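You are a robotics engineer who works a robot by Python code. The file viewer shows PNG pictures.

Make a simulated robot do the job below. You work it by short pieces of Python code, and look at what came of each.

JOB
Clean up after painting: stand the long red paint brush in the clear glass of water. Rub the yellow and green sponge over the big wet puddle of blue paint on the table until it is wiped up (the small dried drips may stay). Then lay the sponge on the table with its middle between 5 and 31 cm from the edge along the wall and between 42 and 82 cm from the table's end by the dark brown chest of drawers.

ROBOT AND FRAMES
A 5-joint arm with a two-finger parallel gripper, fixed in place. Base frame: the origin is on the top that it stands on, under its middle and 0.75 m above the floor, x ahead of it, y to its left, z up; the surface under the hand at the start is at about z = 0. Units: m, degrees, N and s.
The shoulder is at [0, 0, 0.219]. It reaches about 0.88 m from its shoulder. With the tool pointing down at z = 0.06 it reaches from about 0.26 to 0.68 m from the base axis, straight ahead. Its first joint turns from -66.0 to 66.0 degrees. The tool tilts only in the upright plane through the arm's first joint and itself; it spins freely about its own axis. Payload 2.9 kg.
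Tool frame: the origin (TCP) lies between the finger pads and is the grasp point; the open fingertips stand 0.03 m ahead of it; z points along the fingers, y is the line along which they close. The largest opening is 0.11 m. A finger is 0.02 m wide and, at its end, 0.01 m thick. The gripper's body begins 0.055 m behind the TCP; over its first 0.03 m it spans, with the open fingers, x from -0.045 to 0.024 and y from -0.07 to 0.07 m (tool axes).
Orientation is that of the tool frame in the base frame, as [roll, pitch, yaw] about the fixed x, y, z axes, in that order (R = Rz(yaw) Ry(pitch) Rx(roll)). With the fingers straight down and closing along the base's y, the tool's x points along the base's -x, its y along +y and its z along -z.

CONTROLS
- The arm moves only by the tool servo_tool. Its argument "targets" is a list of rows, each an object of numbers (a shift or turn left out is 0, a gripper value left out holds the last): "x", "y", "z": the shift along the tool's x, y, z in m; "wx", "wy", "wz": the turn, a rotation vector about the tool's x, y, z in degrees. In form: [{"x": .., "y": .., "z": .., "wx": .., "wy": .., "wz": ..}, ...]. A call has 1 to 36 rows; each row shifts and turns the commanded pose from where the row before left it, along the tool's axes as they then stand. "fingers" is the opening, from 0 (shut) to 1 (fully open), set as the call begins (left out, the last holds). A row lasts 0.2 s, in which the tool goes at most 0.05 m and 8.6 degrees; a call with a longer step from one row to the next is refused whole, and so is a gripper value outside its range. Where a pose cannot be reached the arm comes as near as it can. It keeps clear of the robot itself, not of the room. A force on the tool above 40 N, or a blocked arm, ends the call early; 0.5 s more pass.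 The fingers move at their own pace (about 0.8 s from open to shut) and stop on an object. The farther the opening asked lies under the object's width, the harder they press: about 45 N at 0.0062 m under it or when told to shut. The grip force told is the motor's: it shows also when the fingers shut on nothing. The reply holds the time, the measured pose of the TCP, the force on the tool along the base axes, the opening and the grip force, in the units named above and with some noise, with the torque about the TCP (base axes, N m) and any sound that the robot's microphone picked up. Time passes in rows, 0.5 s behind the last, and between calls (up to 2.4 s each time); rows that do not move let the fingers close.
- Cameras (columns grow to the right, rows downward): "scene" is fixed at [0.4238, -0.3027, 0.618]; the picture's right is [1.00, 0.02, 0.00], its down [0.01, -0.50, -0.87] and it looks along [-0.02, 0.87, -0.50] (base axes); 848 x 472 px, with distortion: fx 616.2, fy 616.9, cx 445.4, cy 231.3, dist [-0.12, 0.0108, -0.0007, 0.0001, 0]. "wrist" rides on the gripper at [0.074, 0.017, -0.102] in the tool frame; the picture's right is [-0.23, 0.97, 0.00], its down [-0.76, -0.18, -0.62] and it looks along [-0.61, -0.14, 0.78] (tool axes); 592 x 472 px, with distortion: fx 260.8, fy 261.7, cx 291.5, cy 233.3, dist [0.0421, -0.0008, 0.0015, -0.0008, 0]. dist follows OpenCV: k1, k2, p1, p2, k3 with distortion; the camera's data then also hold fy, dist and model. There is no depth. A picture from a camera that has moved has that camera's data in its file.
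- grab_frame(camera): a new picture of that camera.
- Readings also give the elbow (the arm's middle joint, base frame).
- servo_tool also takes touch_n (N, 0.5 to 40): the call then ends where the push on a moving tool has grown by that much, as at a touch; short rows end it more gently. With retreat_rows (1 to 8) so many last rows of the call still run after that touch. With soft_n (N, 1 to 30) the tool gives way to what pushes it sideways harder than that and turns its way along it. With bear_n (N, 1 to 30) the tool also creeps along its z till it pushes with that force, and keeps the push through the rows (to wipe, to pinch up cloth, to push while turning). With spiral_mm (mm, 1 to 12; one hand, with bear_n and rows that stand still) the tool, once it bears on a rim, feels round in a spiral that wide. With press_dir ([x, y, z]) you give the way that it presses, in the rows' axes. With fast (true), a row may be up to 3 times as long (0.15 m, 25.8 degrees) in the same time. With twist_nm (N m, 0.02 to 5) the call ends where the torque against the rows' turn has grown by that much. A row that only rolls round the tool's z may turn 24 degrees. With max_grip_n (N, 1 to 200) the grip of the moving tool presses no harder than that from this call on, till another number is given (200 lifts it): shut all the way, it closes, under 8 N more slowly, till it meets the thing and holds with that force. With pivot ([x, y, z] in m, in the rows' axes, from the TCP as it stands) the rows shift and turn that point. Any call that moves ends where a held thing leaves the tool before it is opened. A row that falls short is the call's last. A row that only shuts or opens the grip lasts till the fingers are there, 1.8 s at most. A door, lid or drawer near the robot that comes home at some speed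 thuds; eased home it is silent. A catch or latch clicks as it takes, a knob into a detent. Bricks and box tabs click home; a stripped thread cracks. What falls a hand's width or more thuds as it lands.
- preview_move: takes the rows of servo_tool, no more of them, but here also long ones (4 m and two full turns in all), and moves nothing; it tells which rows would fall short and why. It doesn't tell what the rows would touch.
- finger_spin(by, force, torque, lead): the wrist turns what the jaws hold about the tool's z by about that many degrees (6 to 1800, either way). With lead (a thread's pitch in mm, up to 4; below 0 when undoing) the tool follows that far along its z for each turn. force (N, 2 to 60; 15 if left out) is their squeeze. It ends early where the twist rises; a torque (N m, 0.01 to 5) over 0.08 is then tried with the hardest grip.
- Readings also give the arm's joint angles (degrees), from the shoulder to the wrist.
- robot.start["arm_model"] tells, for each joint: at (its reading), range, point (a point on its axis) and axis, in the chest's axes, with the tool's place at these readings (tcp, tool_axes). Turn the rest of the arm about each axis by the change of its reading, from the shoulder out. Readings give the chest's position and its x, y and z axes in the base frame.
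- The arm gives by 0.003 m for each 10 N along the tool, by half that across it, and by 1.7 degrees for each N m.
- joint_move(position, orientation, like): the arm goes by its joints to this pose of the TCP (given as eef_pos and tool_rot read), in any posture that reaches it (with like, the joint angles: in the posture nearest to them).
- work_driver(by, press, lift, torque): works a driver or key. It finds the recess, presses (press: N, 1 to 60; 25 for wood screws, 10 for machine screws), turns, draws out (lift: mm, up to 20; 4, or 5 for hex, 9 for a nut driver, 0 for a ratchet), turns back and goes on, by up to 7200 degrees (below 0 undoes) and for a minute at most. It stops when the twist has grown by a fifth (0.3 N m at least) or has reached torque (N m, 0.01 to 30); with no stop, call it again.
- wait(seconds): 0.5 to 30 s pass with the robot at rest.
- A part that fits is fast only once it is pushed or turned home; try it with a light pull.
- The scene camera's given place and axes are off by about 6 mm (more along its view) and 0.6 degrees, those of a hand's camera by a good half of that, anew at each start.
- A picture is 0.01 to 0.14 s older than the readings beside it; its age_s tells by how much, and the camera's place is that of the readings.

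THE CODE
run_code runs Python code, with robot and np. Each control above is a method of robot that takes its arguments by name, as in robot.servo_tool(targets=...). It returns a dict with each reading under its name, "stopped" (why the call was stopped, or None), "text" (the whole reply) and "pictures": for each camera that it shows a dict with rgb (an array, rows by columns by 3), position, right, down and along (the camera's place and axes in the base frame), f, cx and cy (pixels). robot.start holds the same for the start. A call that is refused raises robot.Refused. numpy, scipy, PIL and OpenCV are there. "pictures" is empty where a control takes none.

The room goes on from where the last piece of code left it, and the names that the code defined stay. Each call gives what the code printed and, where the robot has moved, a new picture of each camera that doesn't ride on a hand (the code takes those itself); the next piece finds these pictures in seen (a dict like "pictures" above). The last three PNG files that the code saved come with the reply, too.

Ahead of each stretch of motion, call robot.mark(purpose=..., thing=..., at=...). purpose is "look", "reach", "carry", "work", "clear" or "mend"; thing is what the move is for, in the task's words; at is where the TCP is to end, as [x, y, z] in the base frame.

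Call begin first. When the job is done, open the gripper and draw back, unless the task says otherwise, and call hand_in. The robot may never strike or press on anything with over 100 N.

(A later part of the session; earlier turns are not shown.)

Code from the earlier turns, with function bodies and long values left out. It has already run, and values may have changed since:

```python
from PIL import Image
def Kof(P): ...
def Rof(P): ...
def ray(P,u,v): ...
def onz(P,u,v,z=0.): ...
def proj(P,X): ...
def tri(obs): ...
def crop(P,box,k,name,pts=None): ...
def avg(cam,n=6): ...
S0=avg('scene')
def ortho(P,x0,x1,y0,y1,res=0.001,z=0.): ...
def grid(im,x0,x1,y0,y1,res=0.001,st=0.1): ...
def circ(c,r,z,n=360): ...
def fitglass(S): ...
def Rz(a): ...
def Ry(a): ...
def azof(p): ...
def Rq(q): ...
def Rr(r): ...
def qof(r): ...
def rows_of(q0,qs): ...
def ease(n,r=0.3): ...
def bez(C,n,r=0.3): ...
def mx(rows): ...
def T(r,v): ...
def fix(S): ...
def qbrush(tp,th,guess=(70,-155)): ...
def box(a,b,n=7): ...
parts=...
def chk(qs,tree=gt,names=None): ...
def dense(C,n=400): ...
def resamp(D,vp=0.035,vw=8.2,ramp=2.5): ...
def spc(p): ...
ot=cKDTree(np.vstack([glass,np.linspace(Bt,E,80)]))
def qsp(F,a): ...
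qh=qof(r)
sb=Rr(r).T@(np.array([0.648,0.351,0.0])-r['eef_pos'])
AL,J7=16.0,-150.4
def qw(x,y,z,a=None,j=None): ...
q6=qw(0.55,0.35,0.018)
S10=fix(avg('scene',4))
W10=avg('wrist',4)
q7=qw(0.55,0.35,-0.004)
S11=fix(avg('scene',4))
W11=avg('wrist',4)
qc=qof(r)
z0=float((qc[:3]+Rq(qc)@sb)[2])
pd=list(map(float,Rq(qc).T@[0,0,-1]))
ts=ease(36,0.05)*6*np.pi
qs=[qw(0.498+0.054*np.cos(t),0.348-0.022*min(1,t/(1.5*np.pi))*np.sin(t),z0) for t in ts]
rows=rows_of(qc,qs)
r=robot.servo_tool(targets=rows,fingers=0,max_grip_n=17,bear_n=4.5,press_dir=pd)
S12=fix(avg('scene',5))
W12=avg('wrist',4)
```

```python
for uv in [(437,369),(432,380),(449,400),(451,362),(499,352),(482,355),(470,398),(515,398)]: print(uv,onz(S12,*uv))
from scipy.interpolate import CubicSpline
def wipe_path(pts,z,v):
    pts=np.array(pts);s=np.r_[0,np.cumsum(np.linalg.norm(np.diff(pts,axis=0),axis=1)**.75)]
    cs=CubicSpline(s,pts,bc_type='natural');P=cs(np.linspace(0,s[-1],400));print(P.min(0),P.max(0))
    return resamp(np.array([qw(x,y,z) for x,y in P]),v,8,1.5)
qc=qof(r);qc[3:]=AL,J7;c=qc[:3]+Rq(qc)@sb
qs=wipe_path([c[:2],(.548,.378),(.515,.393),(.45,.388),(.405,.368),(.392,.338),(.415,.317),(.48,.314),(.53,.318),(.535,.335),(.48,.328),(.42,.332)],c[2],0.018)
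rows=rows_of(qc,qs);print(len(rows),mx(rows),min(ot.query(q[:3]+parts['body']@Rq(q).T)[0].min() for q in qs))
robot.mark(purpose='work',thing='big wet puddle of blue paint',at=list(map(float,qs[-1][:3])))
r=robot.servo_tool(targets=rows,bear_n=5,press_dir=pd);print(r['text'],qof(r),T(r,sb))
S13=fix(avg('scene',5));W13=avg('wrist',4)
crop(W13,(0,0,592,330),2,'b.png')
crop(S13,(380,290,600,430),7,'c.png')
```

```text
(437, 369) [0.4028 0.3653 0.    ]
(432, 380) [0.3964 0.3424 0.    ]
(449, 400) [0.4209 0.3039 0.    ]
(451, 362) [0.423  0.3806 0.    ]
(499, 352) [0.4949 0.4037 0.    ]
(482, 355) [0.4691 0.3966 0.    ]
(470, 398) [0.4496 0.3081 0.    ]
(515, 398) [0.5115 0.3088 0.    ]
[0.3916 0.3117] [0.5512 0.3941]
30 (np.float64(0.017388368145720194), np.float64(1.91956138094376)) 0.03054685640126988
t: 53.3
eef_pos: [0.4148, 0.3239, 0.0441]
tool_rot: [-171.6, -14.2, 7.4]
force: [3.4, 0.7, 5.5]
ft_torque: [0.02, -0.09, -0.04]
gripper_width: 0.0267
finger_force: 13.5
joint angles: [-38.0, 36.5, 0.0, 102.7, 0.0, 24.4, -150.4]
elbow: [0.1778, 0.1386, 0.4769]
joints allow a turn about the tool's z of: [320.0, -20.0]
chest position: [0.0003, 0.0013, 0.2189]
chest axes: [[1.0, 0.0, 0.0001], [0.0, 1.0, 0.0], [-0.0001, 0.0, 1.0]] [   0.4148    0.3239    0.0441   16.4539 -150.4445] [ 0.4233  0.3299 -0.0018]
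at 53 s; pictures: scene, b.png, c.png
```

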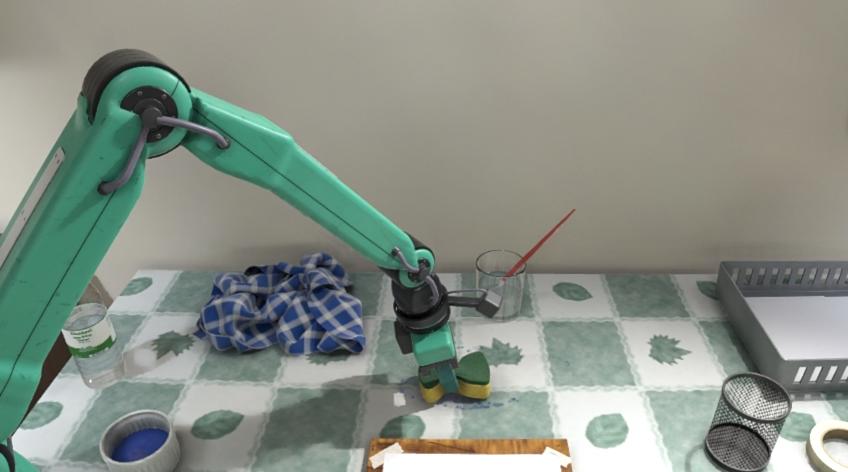

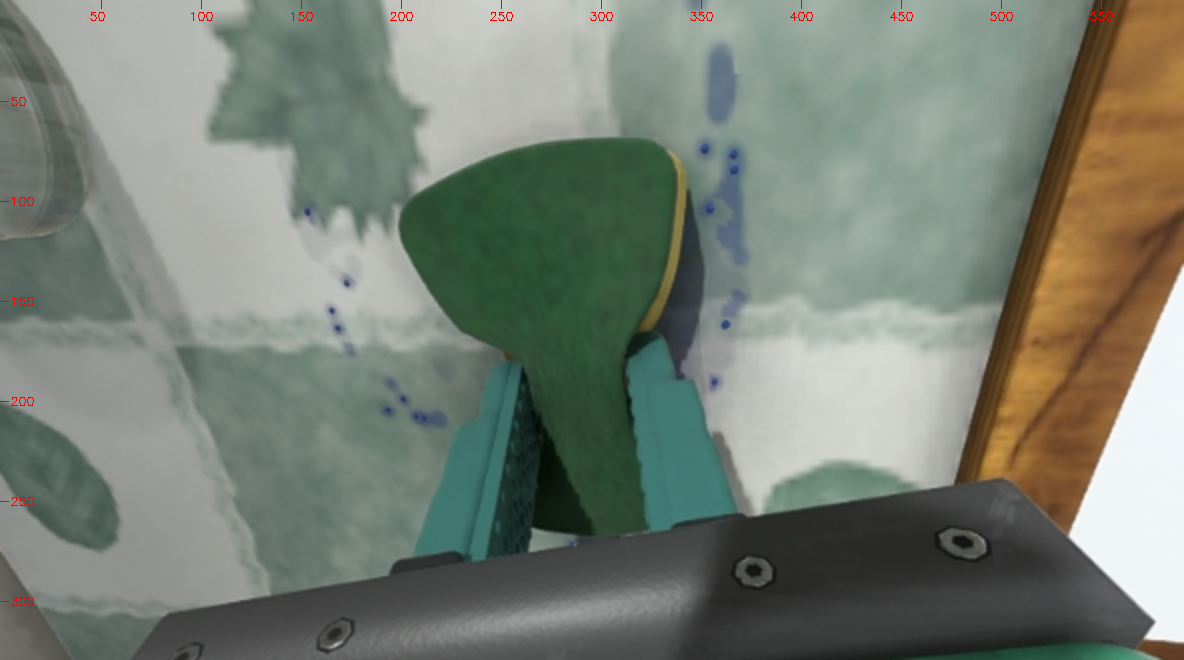

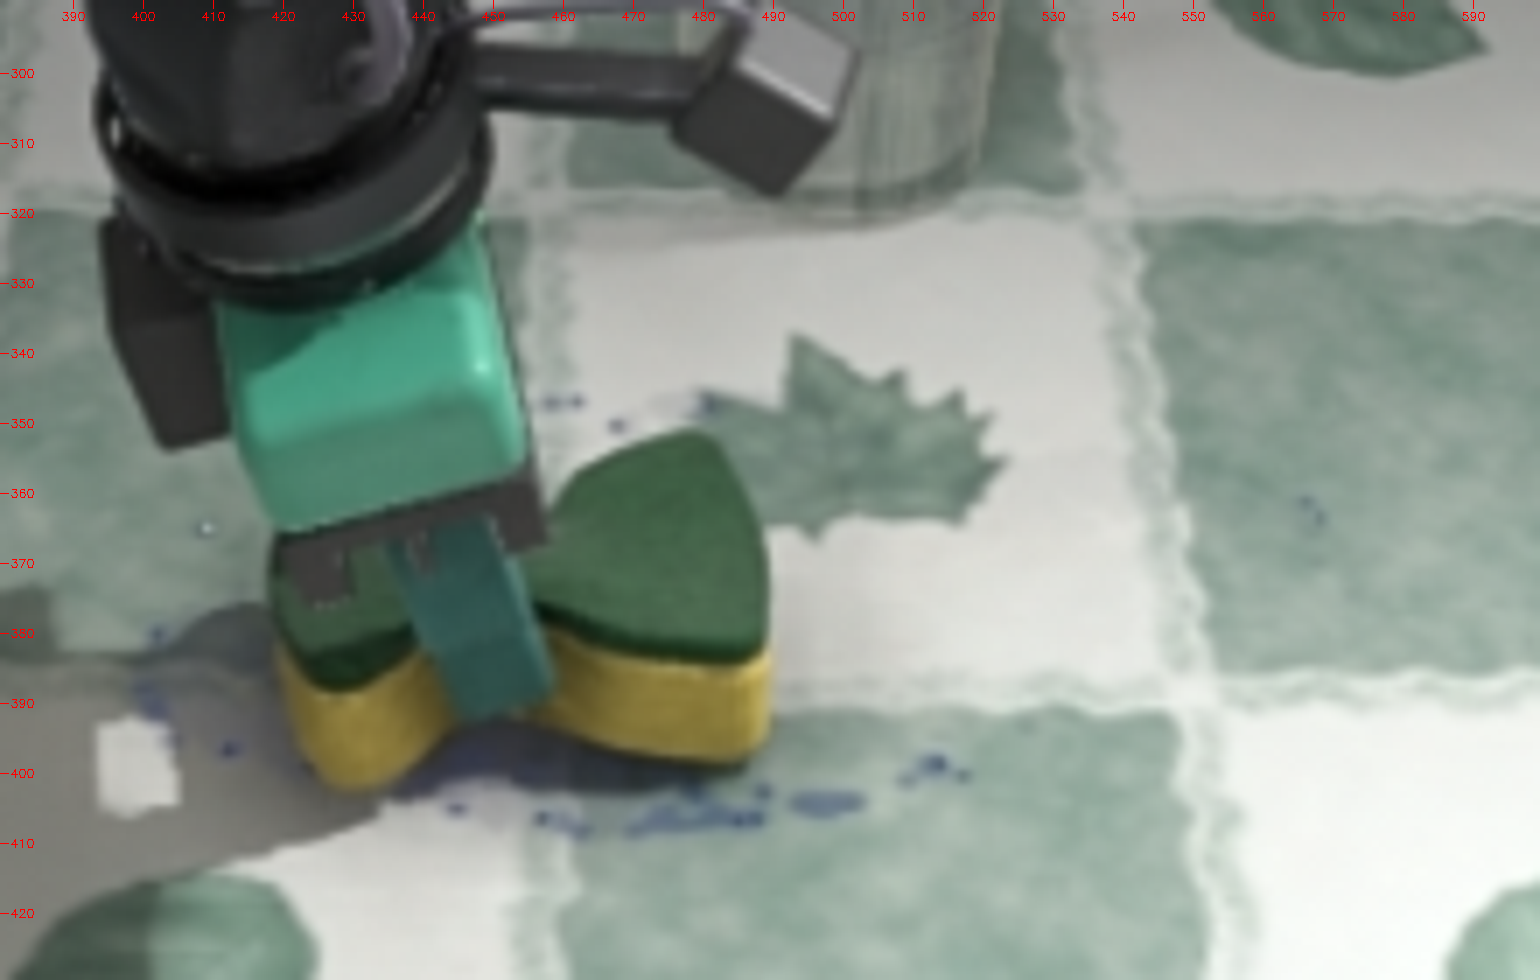

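```python
Bw=(0.32,0.64,0.25,0.46)
def blue(P):
    o=ortho(P,*Bw,res=0.0004).astype(float);return o,(o[...,2]-o[...,1])/(o.mean(2)+10)
def show(Ps,name):
    rowsI=[]
    for P in Ps:
        o,b=blue(P);m=np.clip((b+0.06)*700,0,255).astype(np.uint8)
        rowsI.append(np.hstack([grid(o.astype(np.uint8),*Bw,res=0.0004,st=0.05),grid(np.dstack([m]*3),*Bw,res=0.0004,st=0.05)]))
    Image.fromarray(np.vstack(rowsI)).save(name)
show([S13,W13],'a.png')
```

```text
at 53 s; pictures: a.png
```

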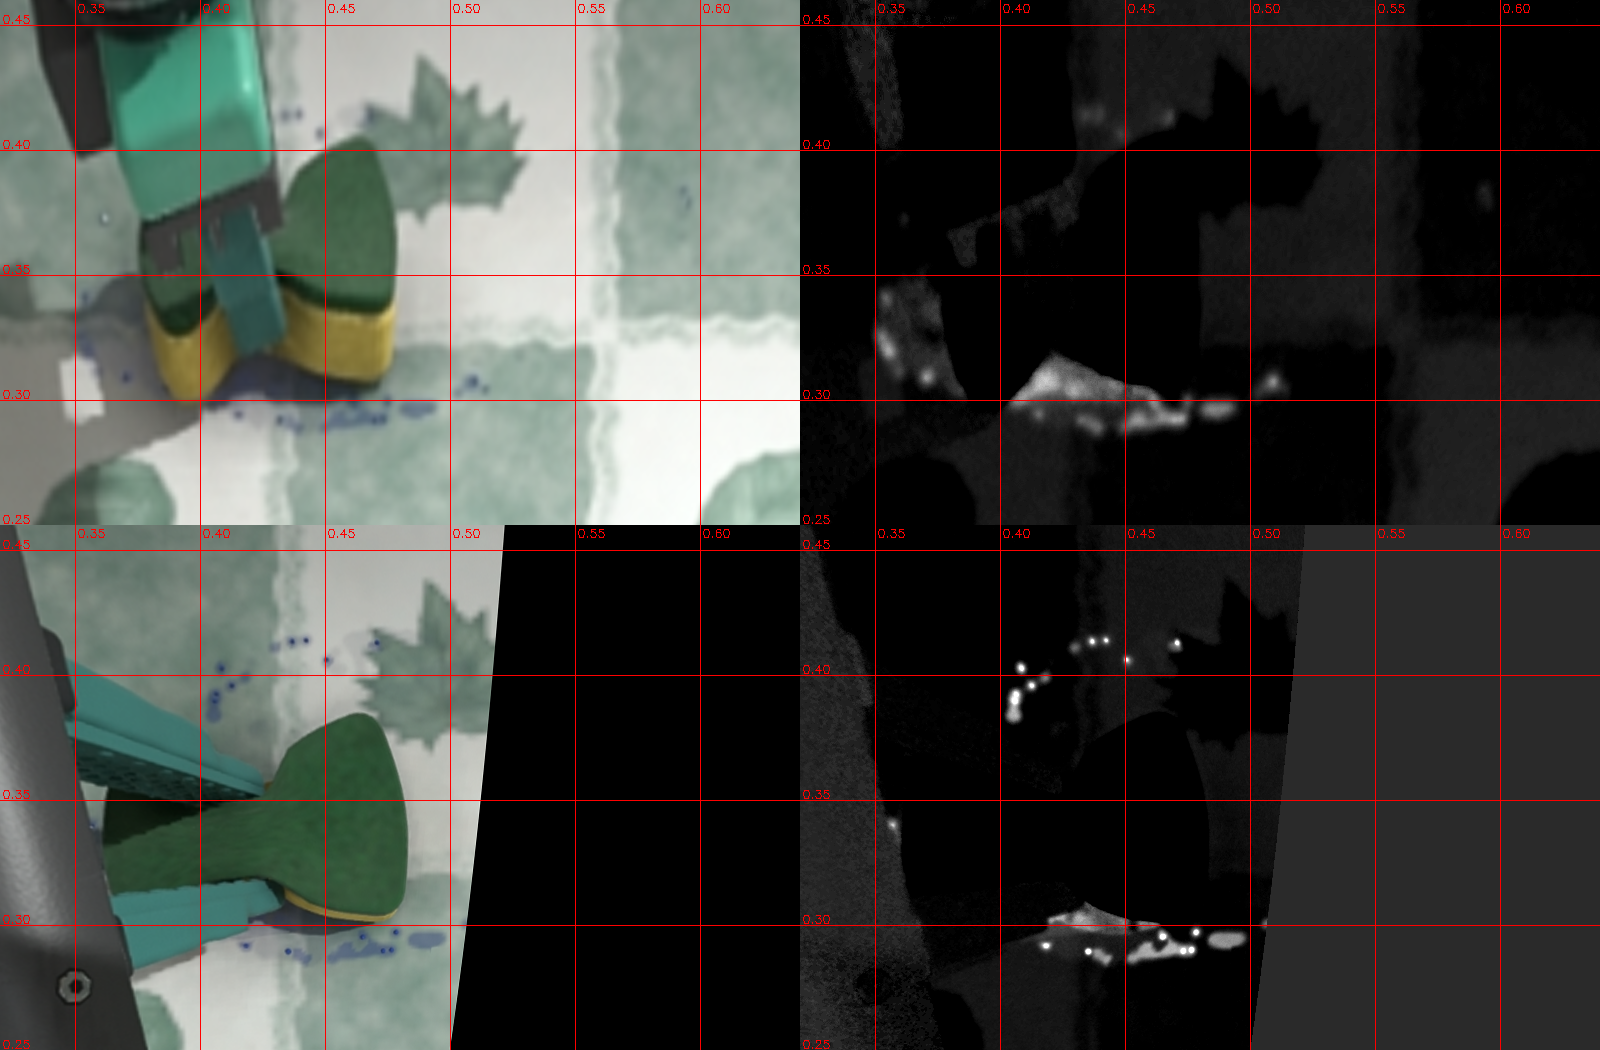

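```python
def cur():
    q=qof(r);q[3:]=AL,J7;return q,q[:3]+Rq(q)@sb
def cmdq():
    # commanded pose = measured pose less the arm's give under the load
    q,c=cur();F=np.array(r['force']);q[:3]-=F*[0.00015,0.00015,0.0003];return q,q[:3]+Rq(q)@sb
def hop(x,y,h=0.028,zt=-0.001,**kw):
    global r
    q,c=cmdq();qs=resamp(dense([q,qw(c[0],c[1],h),qw(x,y,h),qw(x,y,zt)]),0.02,8,2)
    r=robot.servo_tool(targets=rows_of(q,qs),**kw);print('hop',r['stopped'],T(r,sb),r['force'],r['gripper_width'],r['finger_force'],r['t'])
def rub(cx,cy,ax_,ay,loops,n,F=5):
    global r
    q,c=cur();ts=ease(n,0.08)*2*np.pi*loops;k=lambda t:min(1,t/(np.pi/2))
    qs=[qw(c[0]+(cx-c[0])*k(t)+ax_*np.sin(t),c[1]+(cy-c[1])*k(t)+ay*k(t)*np.cos(t),c[2]) for t in ts]
    r=robot.servo_tool(targets=rows_of(q,qs),bear_n=F,press_dir=pd);print('rub',r['stopped'],T(r,sb),r['force'],r['ft_torque'],r['gripper_width'],r['t'])
robot.mark(purpose='work',thing='big wet puddle of blue paint',at=list(map(float,qw(0.455,0.30,0)[:3])))
hop(0.475,0.297,fingers=0,max_grip_n=13)
rub(0.457,0.295,0.034,0.004,2.75,22)
S14=fix(avg('scene',5));W14=avg('wrist',4)
show([S14,W14],'a.png');crop(W14,(0,0,592,330),2,'b.png')
```

```text
hop None [0.4734 0.2992 0.0007] [-3.2, 0.1, 5.3] 0.0262 13.1 55.3
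rub None [ 0.4268  0.2936 -0.0011] [3.2, -0.9, 4.5] [0.03, -0.09, -0.03] 0.0262 60.4
at 60 s; pictures: scene, a.png, b.png
```

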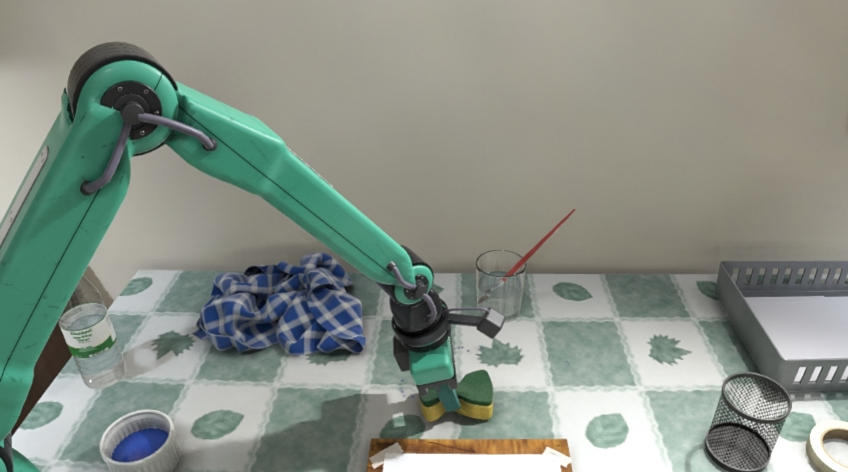

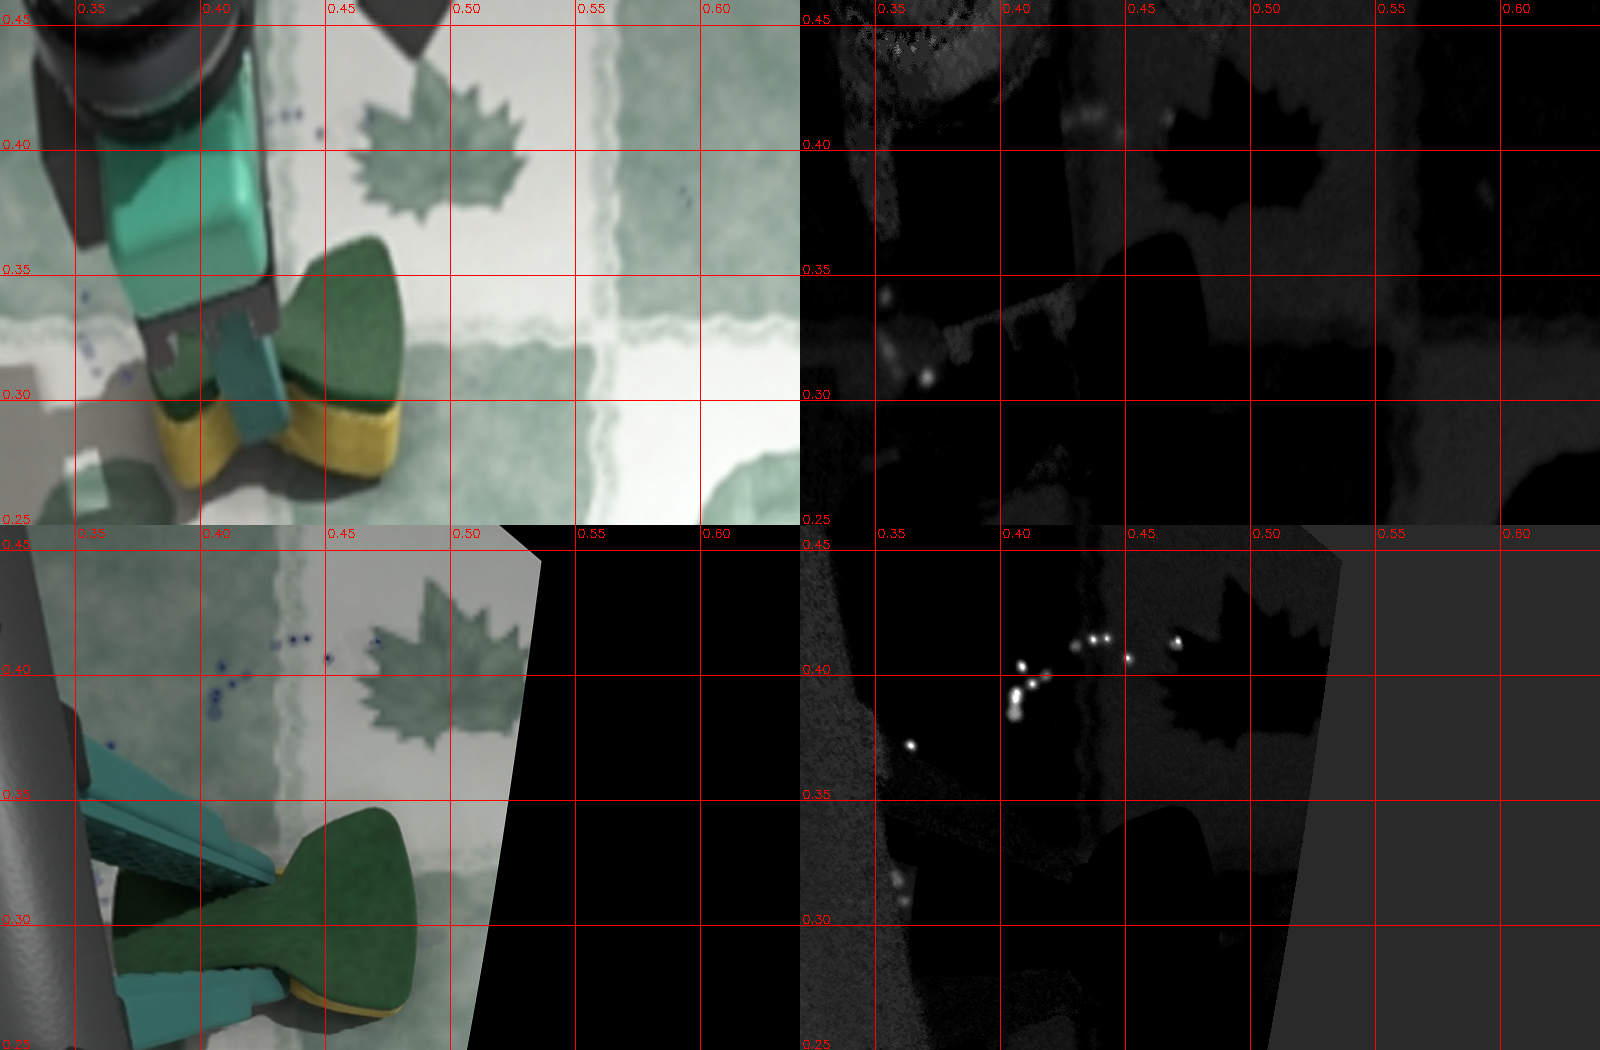

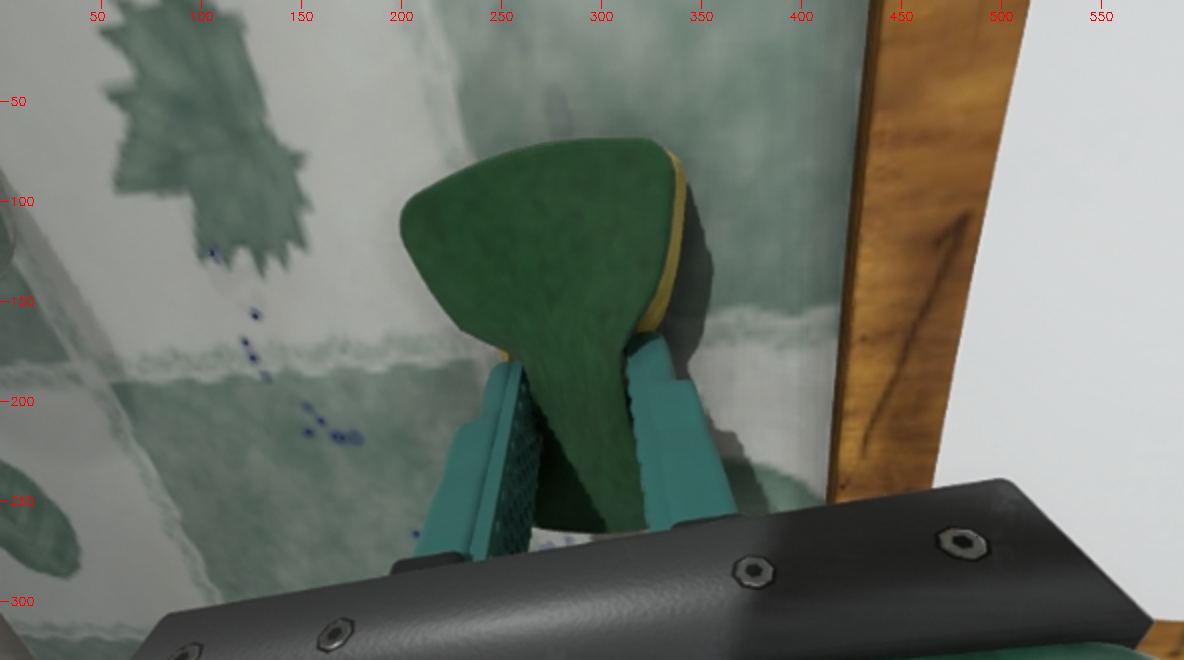

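```python
chk([qw(.46,.41,-.002),qw(.59,.383,-.002)],ot,['fing','body','cam'])
def rub2(cx,cy,ax_,loops,n,F=5):
    global r
    q,c=cur();es=ease(n,0.08)
    qs=[qw(c[0]+(cx-c[0])*e+ax_*np.sin(2*np.pi*loops*e),c[1]+(cy-c[1])*e*e,c[2]) for e in es]
    r=robot.servo_tool(targets=rows_of(q,qs),bear_n=F,press_dir=pd);print('rub',r['stopped'],T(r,sb),r['force'],r['ft_torque'],r['gripper_width'],r['t'])
robot.mark(purpose='work',thing='big wet puddle of blue paint',at=list(map(float,qw(0.385,0.372,0)[:3])))
hop(0.368,0.323)
rub2(0.378,0.374,-0.02,3,20)
S15=fix(avg('scene',3));W15=avg('wrist',3)
robot.mark(purpose='work',thing='big wet puddle of blue paint',at=list(map(float,qw(0.455,0.404,0)[:3])))
hop(0.439,0.401)
rub2(0.435,0.404,0.021,2.25,15)
S16=fix(avg('scene',5));W16=avg('wrist',4)
show([S16,W16],'a.png');crop(W15,(0,0,592,330),2,'b.png');crop(W16,(0,0,592,330),2,'c.png')
```

```text
[   0.452    0.404    0.044   16.    -150.4  ] {'fing': 0.033, 'body': 0.036, 'cam': 0.077} zmin 0.007 ymax 0.466 [ 0.321  0.381 -0.014]
[   0.581    0.378    0.044   16.    -150.4  ] {'fing': 0.074, 'body': 0.038, 'cam': 0.132} zmin 0.007 ymax 0.440 [ 0.448  0.376 -0.014]
hop None [ 0.3663  0.3236 -0.0007] [2.7, -0.4, 5.6] 0.0262 12.9 62.2
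rub None [ 0.3798  0.3725 -0.0013] [3.1, -1.2, 4.3] [-0.03, -0.07, -0.03] 0.0262 66.9
hop None [0.4353 0.4013 0.0011] [-3.1, -0.3, 4.8] 0.0262 13.3 69.0
rub None [0.4556 0.4053 0.0002] [-3.3, 0.6, 4.3] [0.06, 0.07, 0.02] 0.0262 72.7
at 73 s; pictures: scene, a.png, b.png, c.png
```

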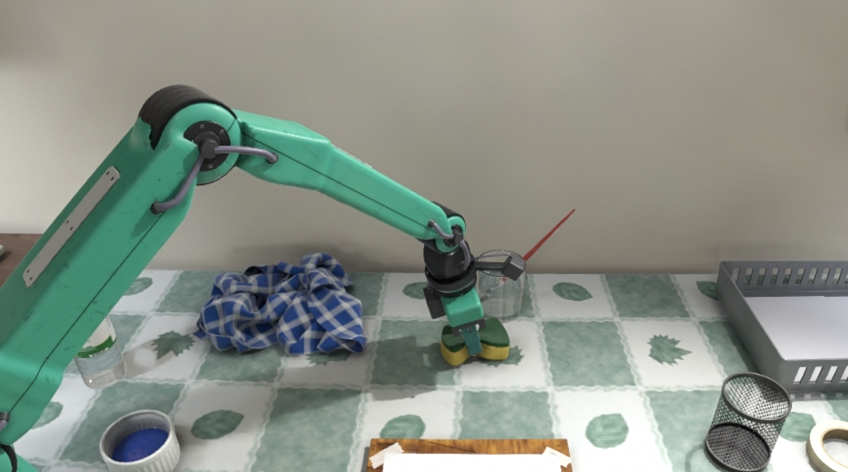

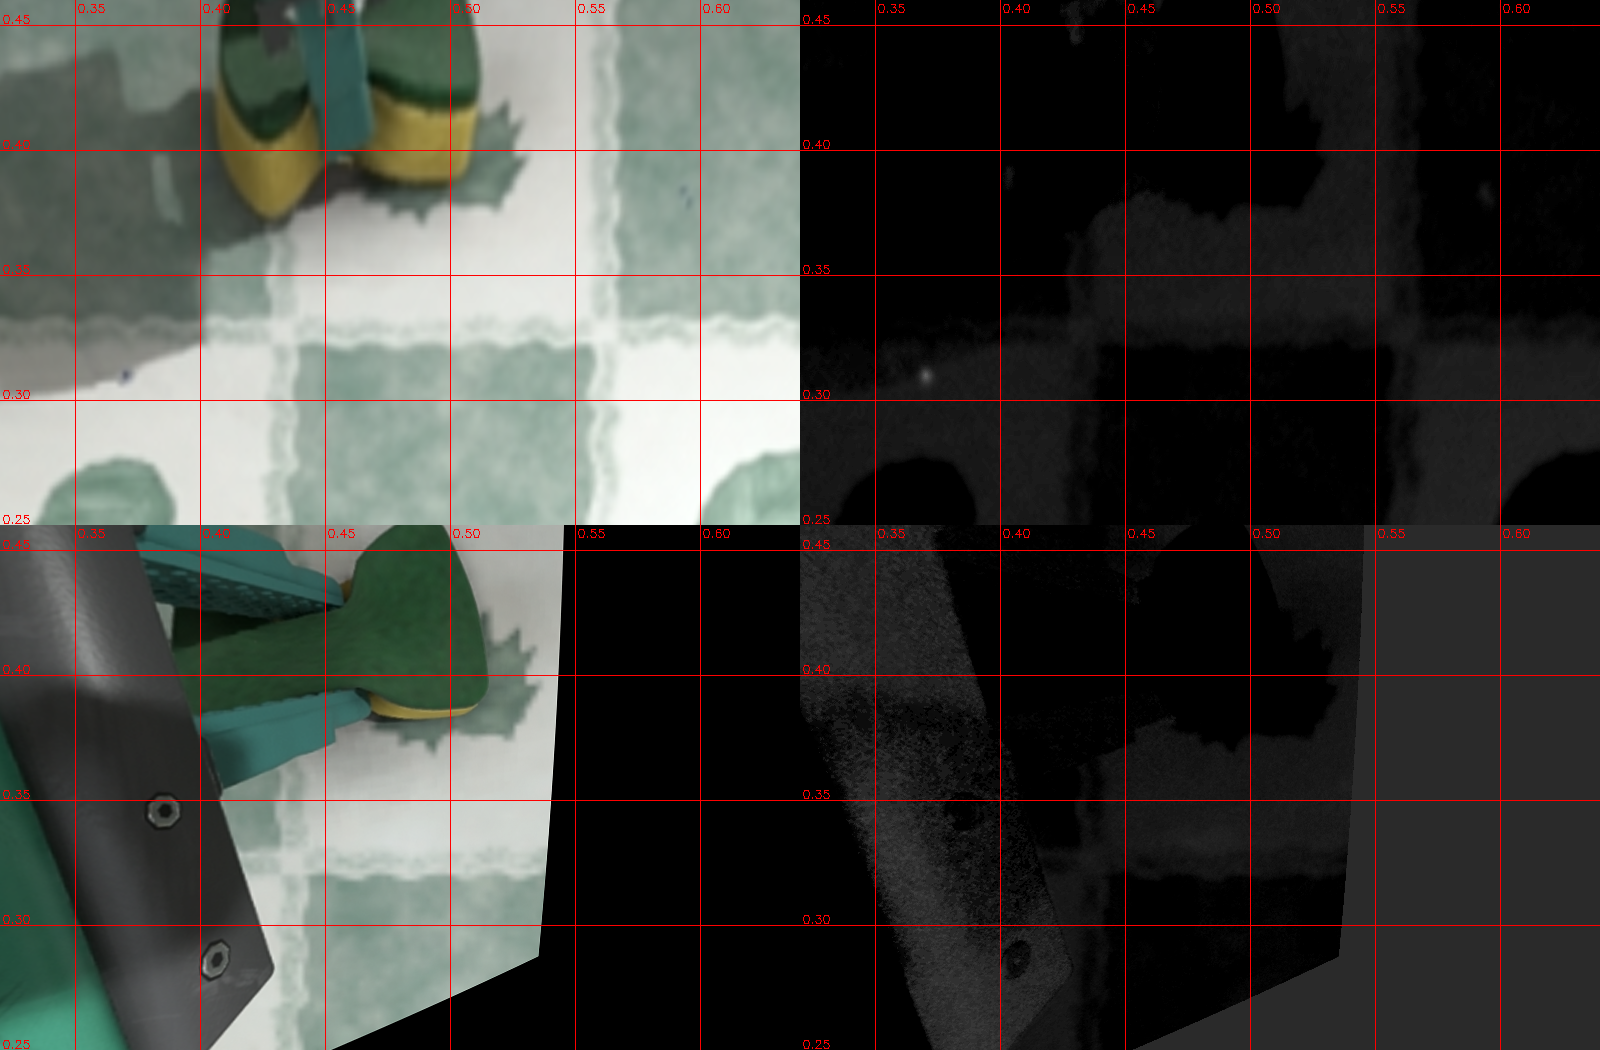

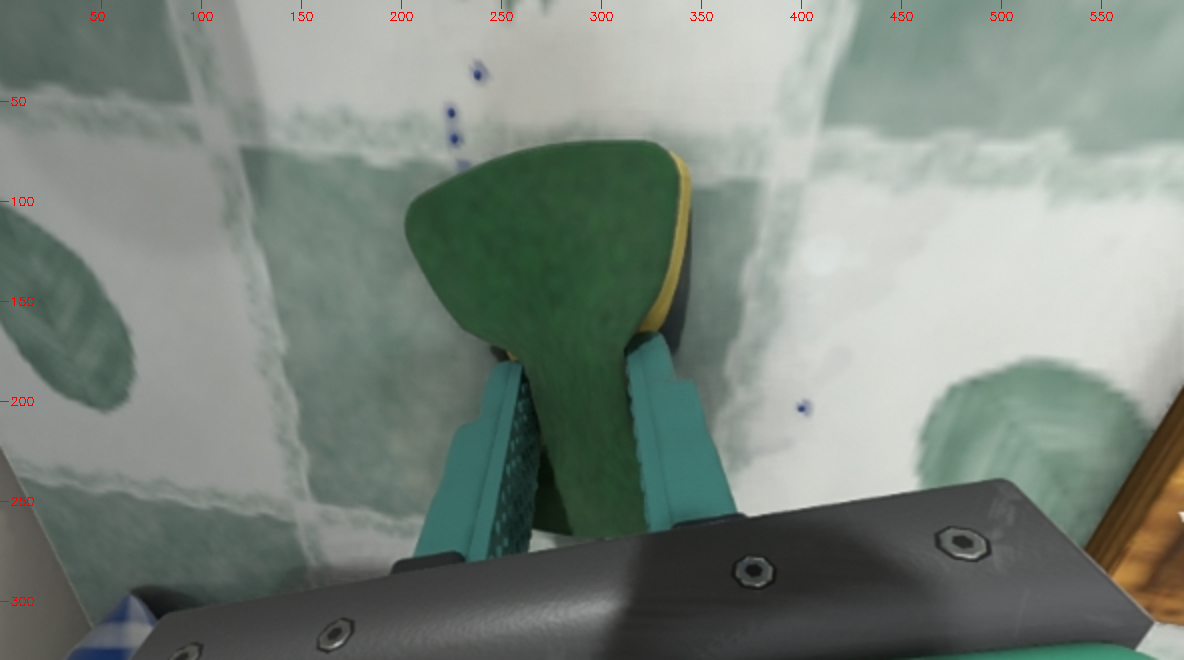

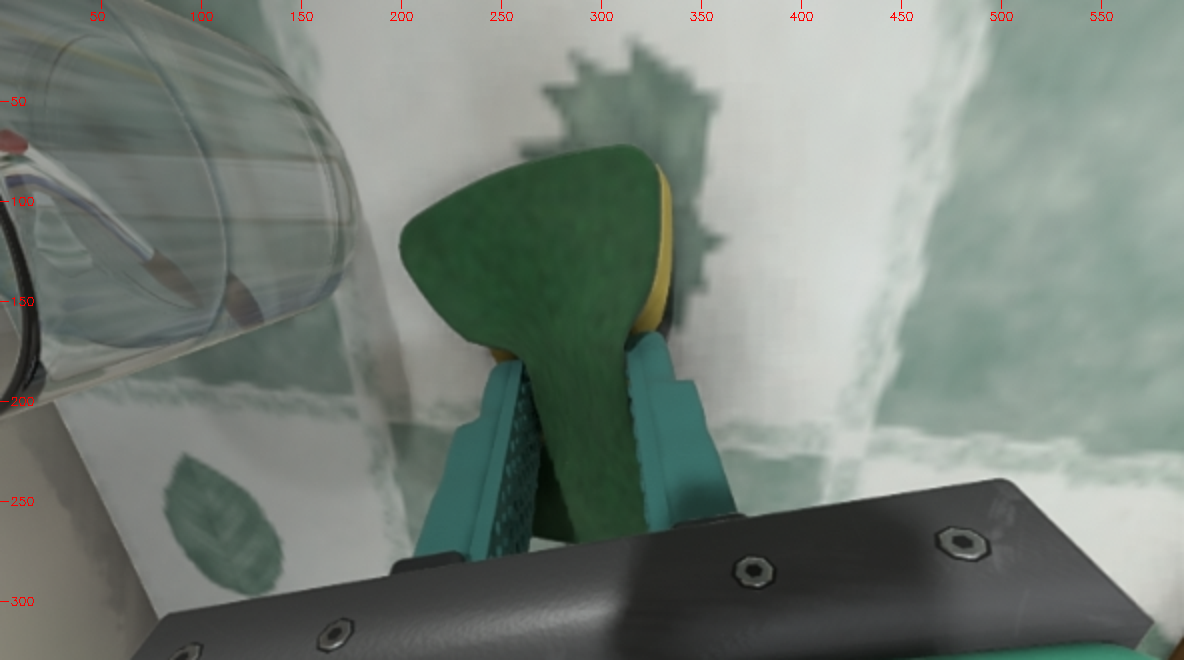

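```python
robot.mark(purpose='work',thing='big wet puddle of blue paint',at=list(map(float,qw(0.575,0.378,0)[:3])))
q,c=cmdq()
qs=resamp(dense([q,qw(c[0]+.01,0.385,0.028),qw(0.585,0.368,0.028),qw(0.587,0.379,-0.001)]),0.028,8,2)
print(min(ot.query(q_[:3]+np.vstack([parts['body'],parts['fing']])@Rq(q_).T)[0].min() for q_ in qs))
r=robot.servo_tool(targets=rows_of(q,qs));print(r['stopped'],T(r,sb),r['force'])
rub2(0.59,0.378,0.018,1.75,10)
S17=fix(avg('scene',5));W17=avg('wrist',4)
show([S17,W17],'a.png');crop(S17,(380,290,630,430),6,'c.png')
```

```text
0.04037226445672514
None [ 0.5889  0.3777 -0.0013] [-3.0, -0.6, 5.6]
rub None [ 0.5743  0.3783 -0.0007] [2.4, -0.6, 4.7] [0.04, -0.09, -0.03] 0.0262 77.3
at 77 s; pictures: scene, a.png, c.png
```

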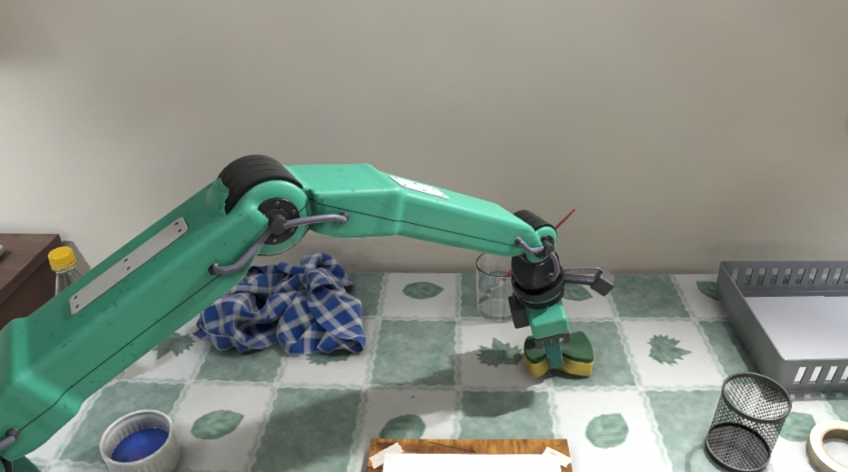

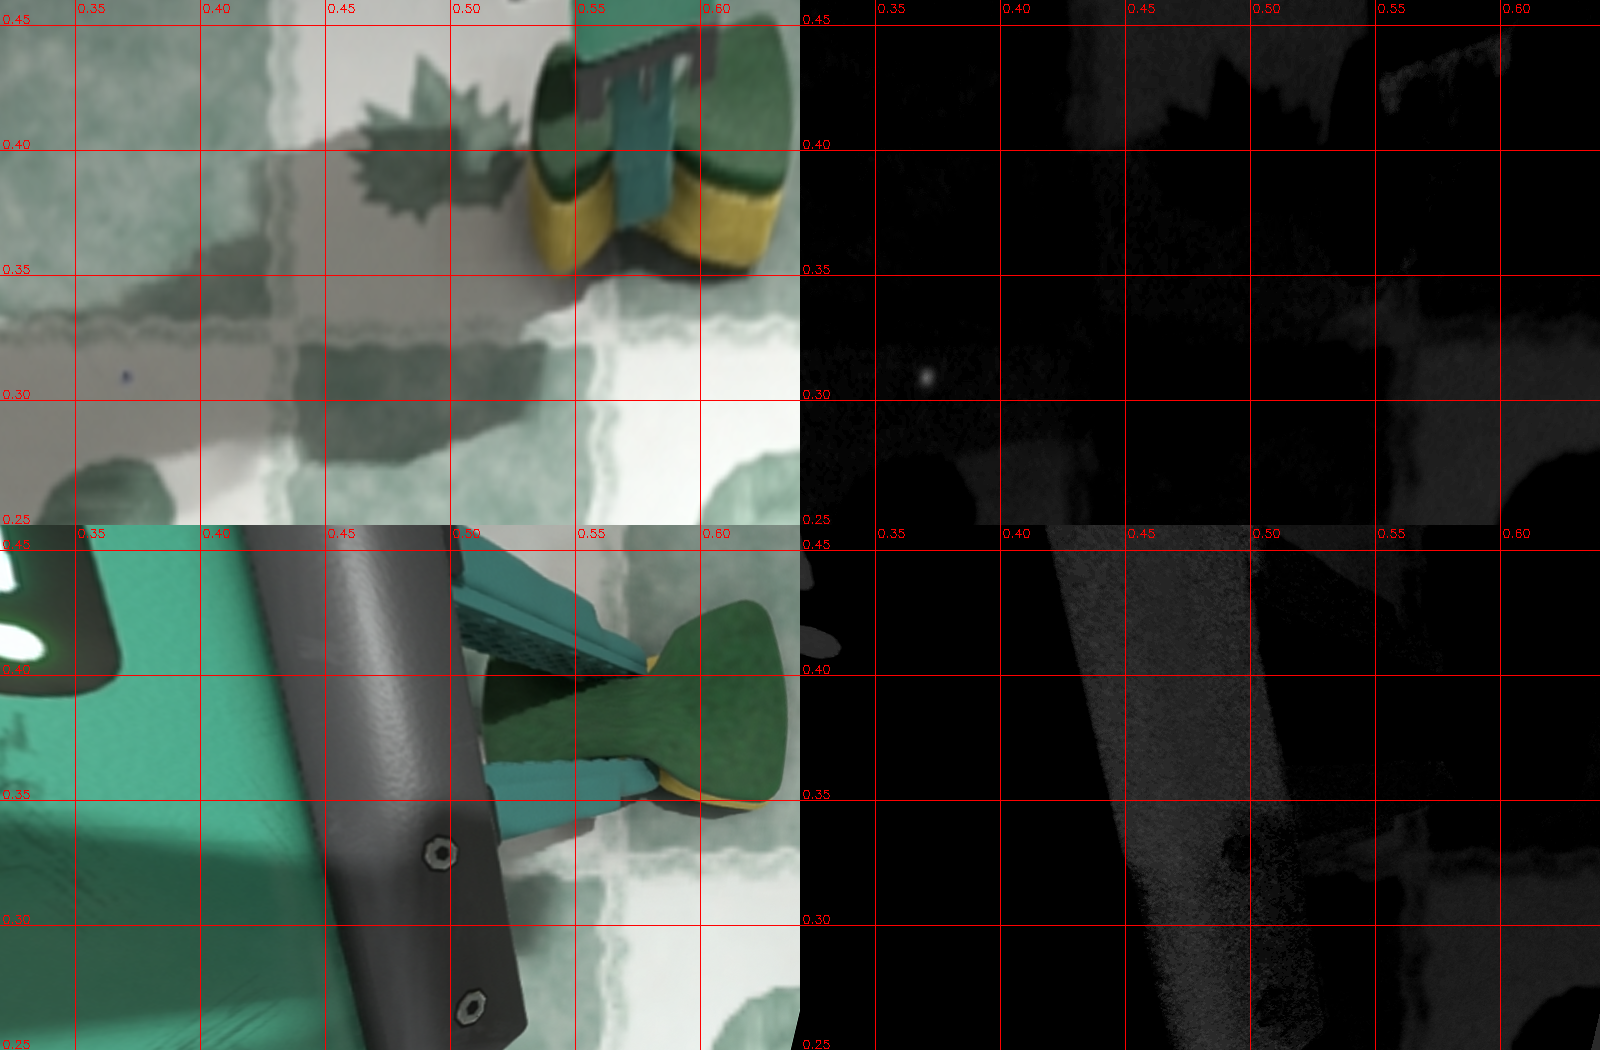

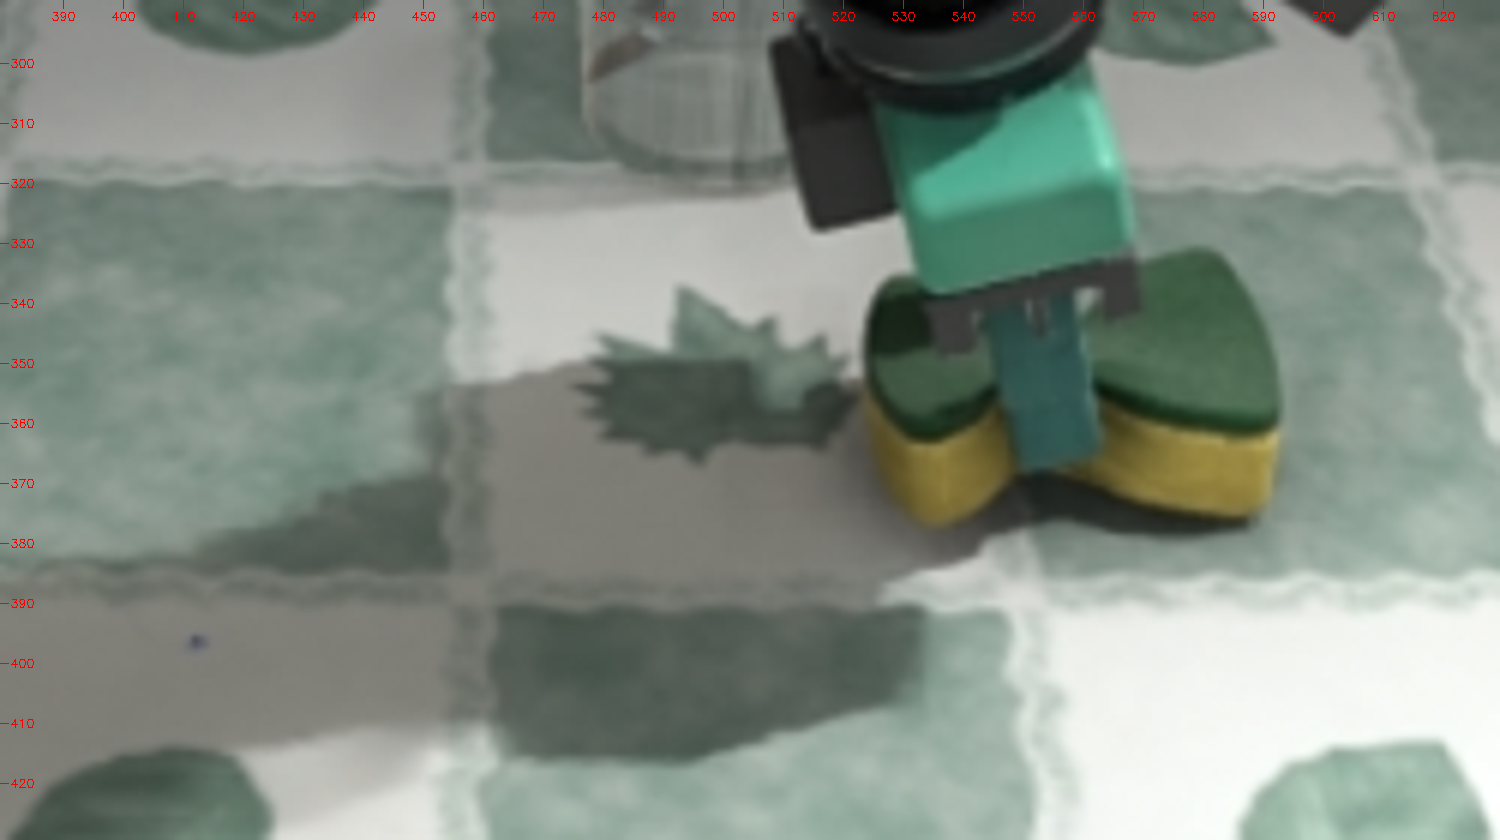

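```python
robot.mark(purpose='work',thing='big wet puddle of blue paint',at=list(map(float,qw(0.40,0.307,0)[:3])))
q,c=cmdq()
qs=resamp(dense([q,qw(c[0]-.01,c[1]-.008,0.03),qw(0.385,0.307,0.03),qw(0.383,0.306,-0.001)]),0.035,8,2)
r=robot.servo_tool(targets=rows_of(q,qs));print(r['stopped'],T(r,sb),r['force'])
rub2(0.38,0.307,-0.02,1.75,11)
S18=fix(avg('scene',5));W18=avg('wrist',4)
show([S18,W18],'a.png');crop(S18,(380,290,630,430),6,'c.png')
Sf=fix(S0)
print([onz(Sf,*uv) for uv in [(138,270),(15,431),(430,272.5),(700,274)]])
```

```text
None [0.3832 0.3058 0.0001] [2.3, 1.5, 5.9]
rub None [ 0.3973  0.3079 -0.0007] [-3.2, 0.2, 5.5] [0.06, 0.07, 0.04] 0.0262 82.3
[array([-0.1589,  0.609 ,  0.    ]), array([-0.1633,  0.2148,  0.    ]), array([0.3837, 0.6153, 0.    ]), array([0.875 , 0.6161, 0.    ])]
at 82 s; pictures: scene, a.png, c.png
```

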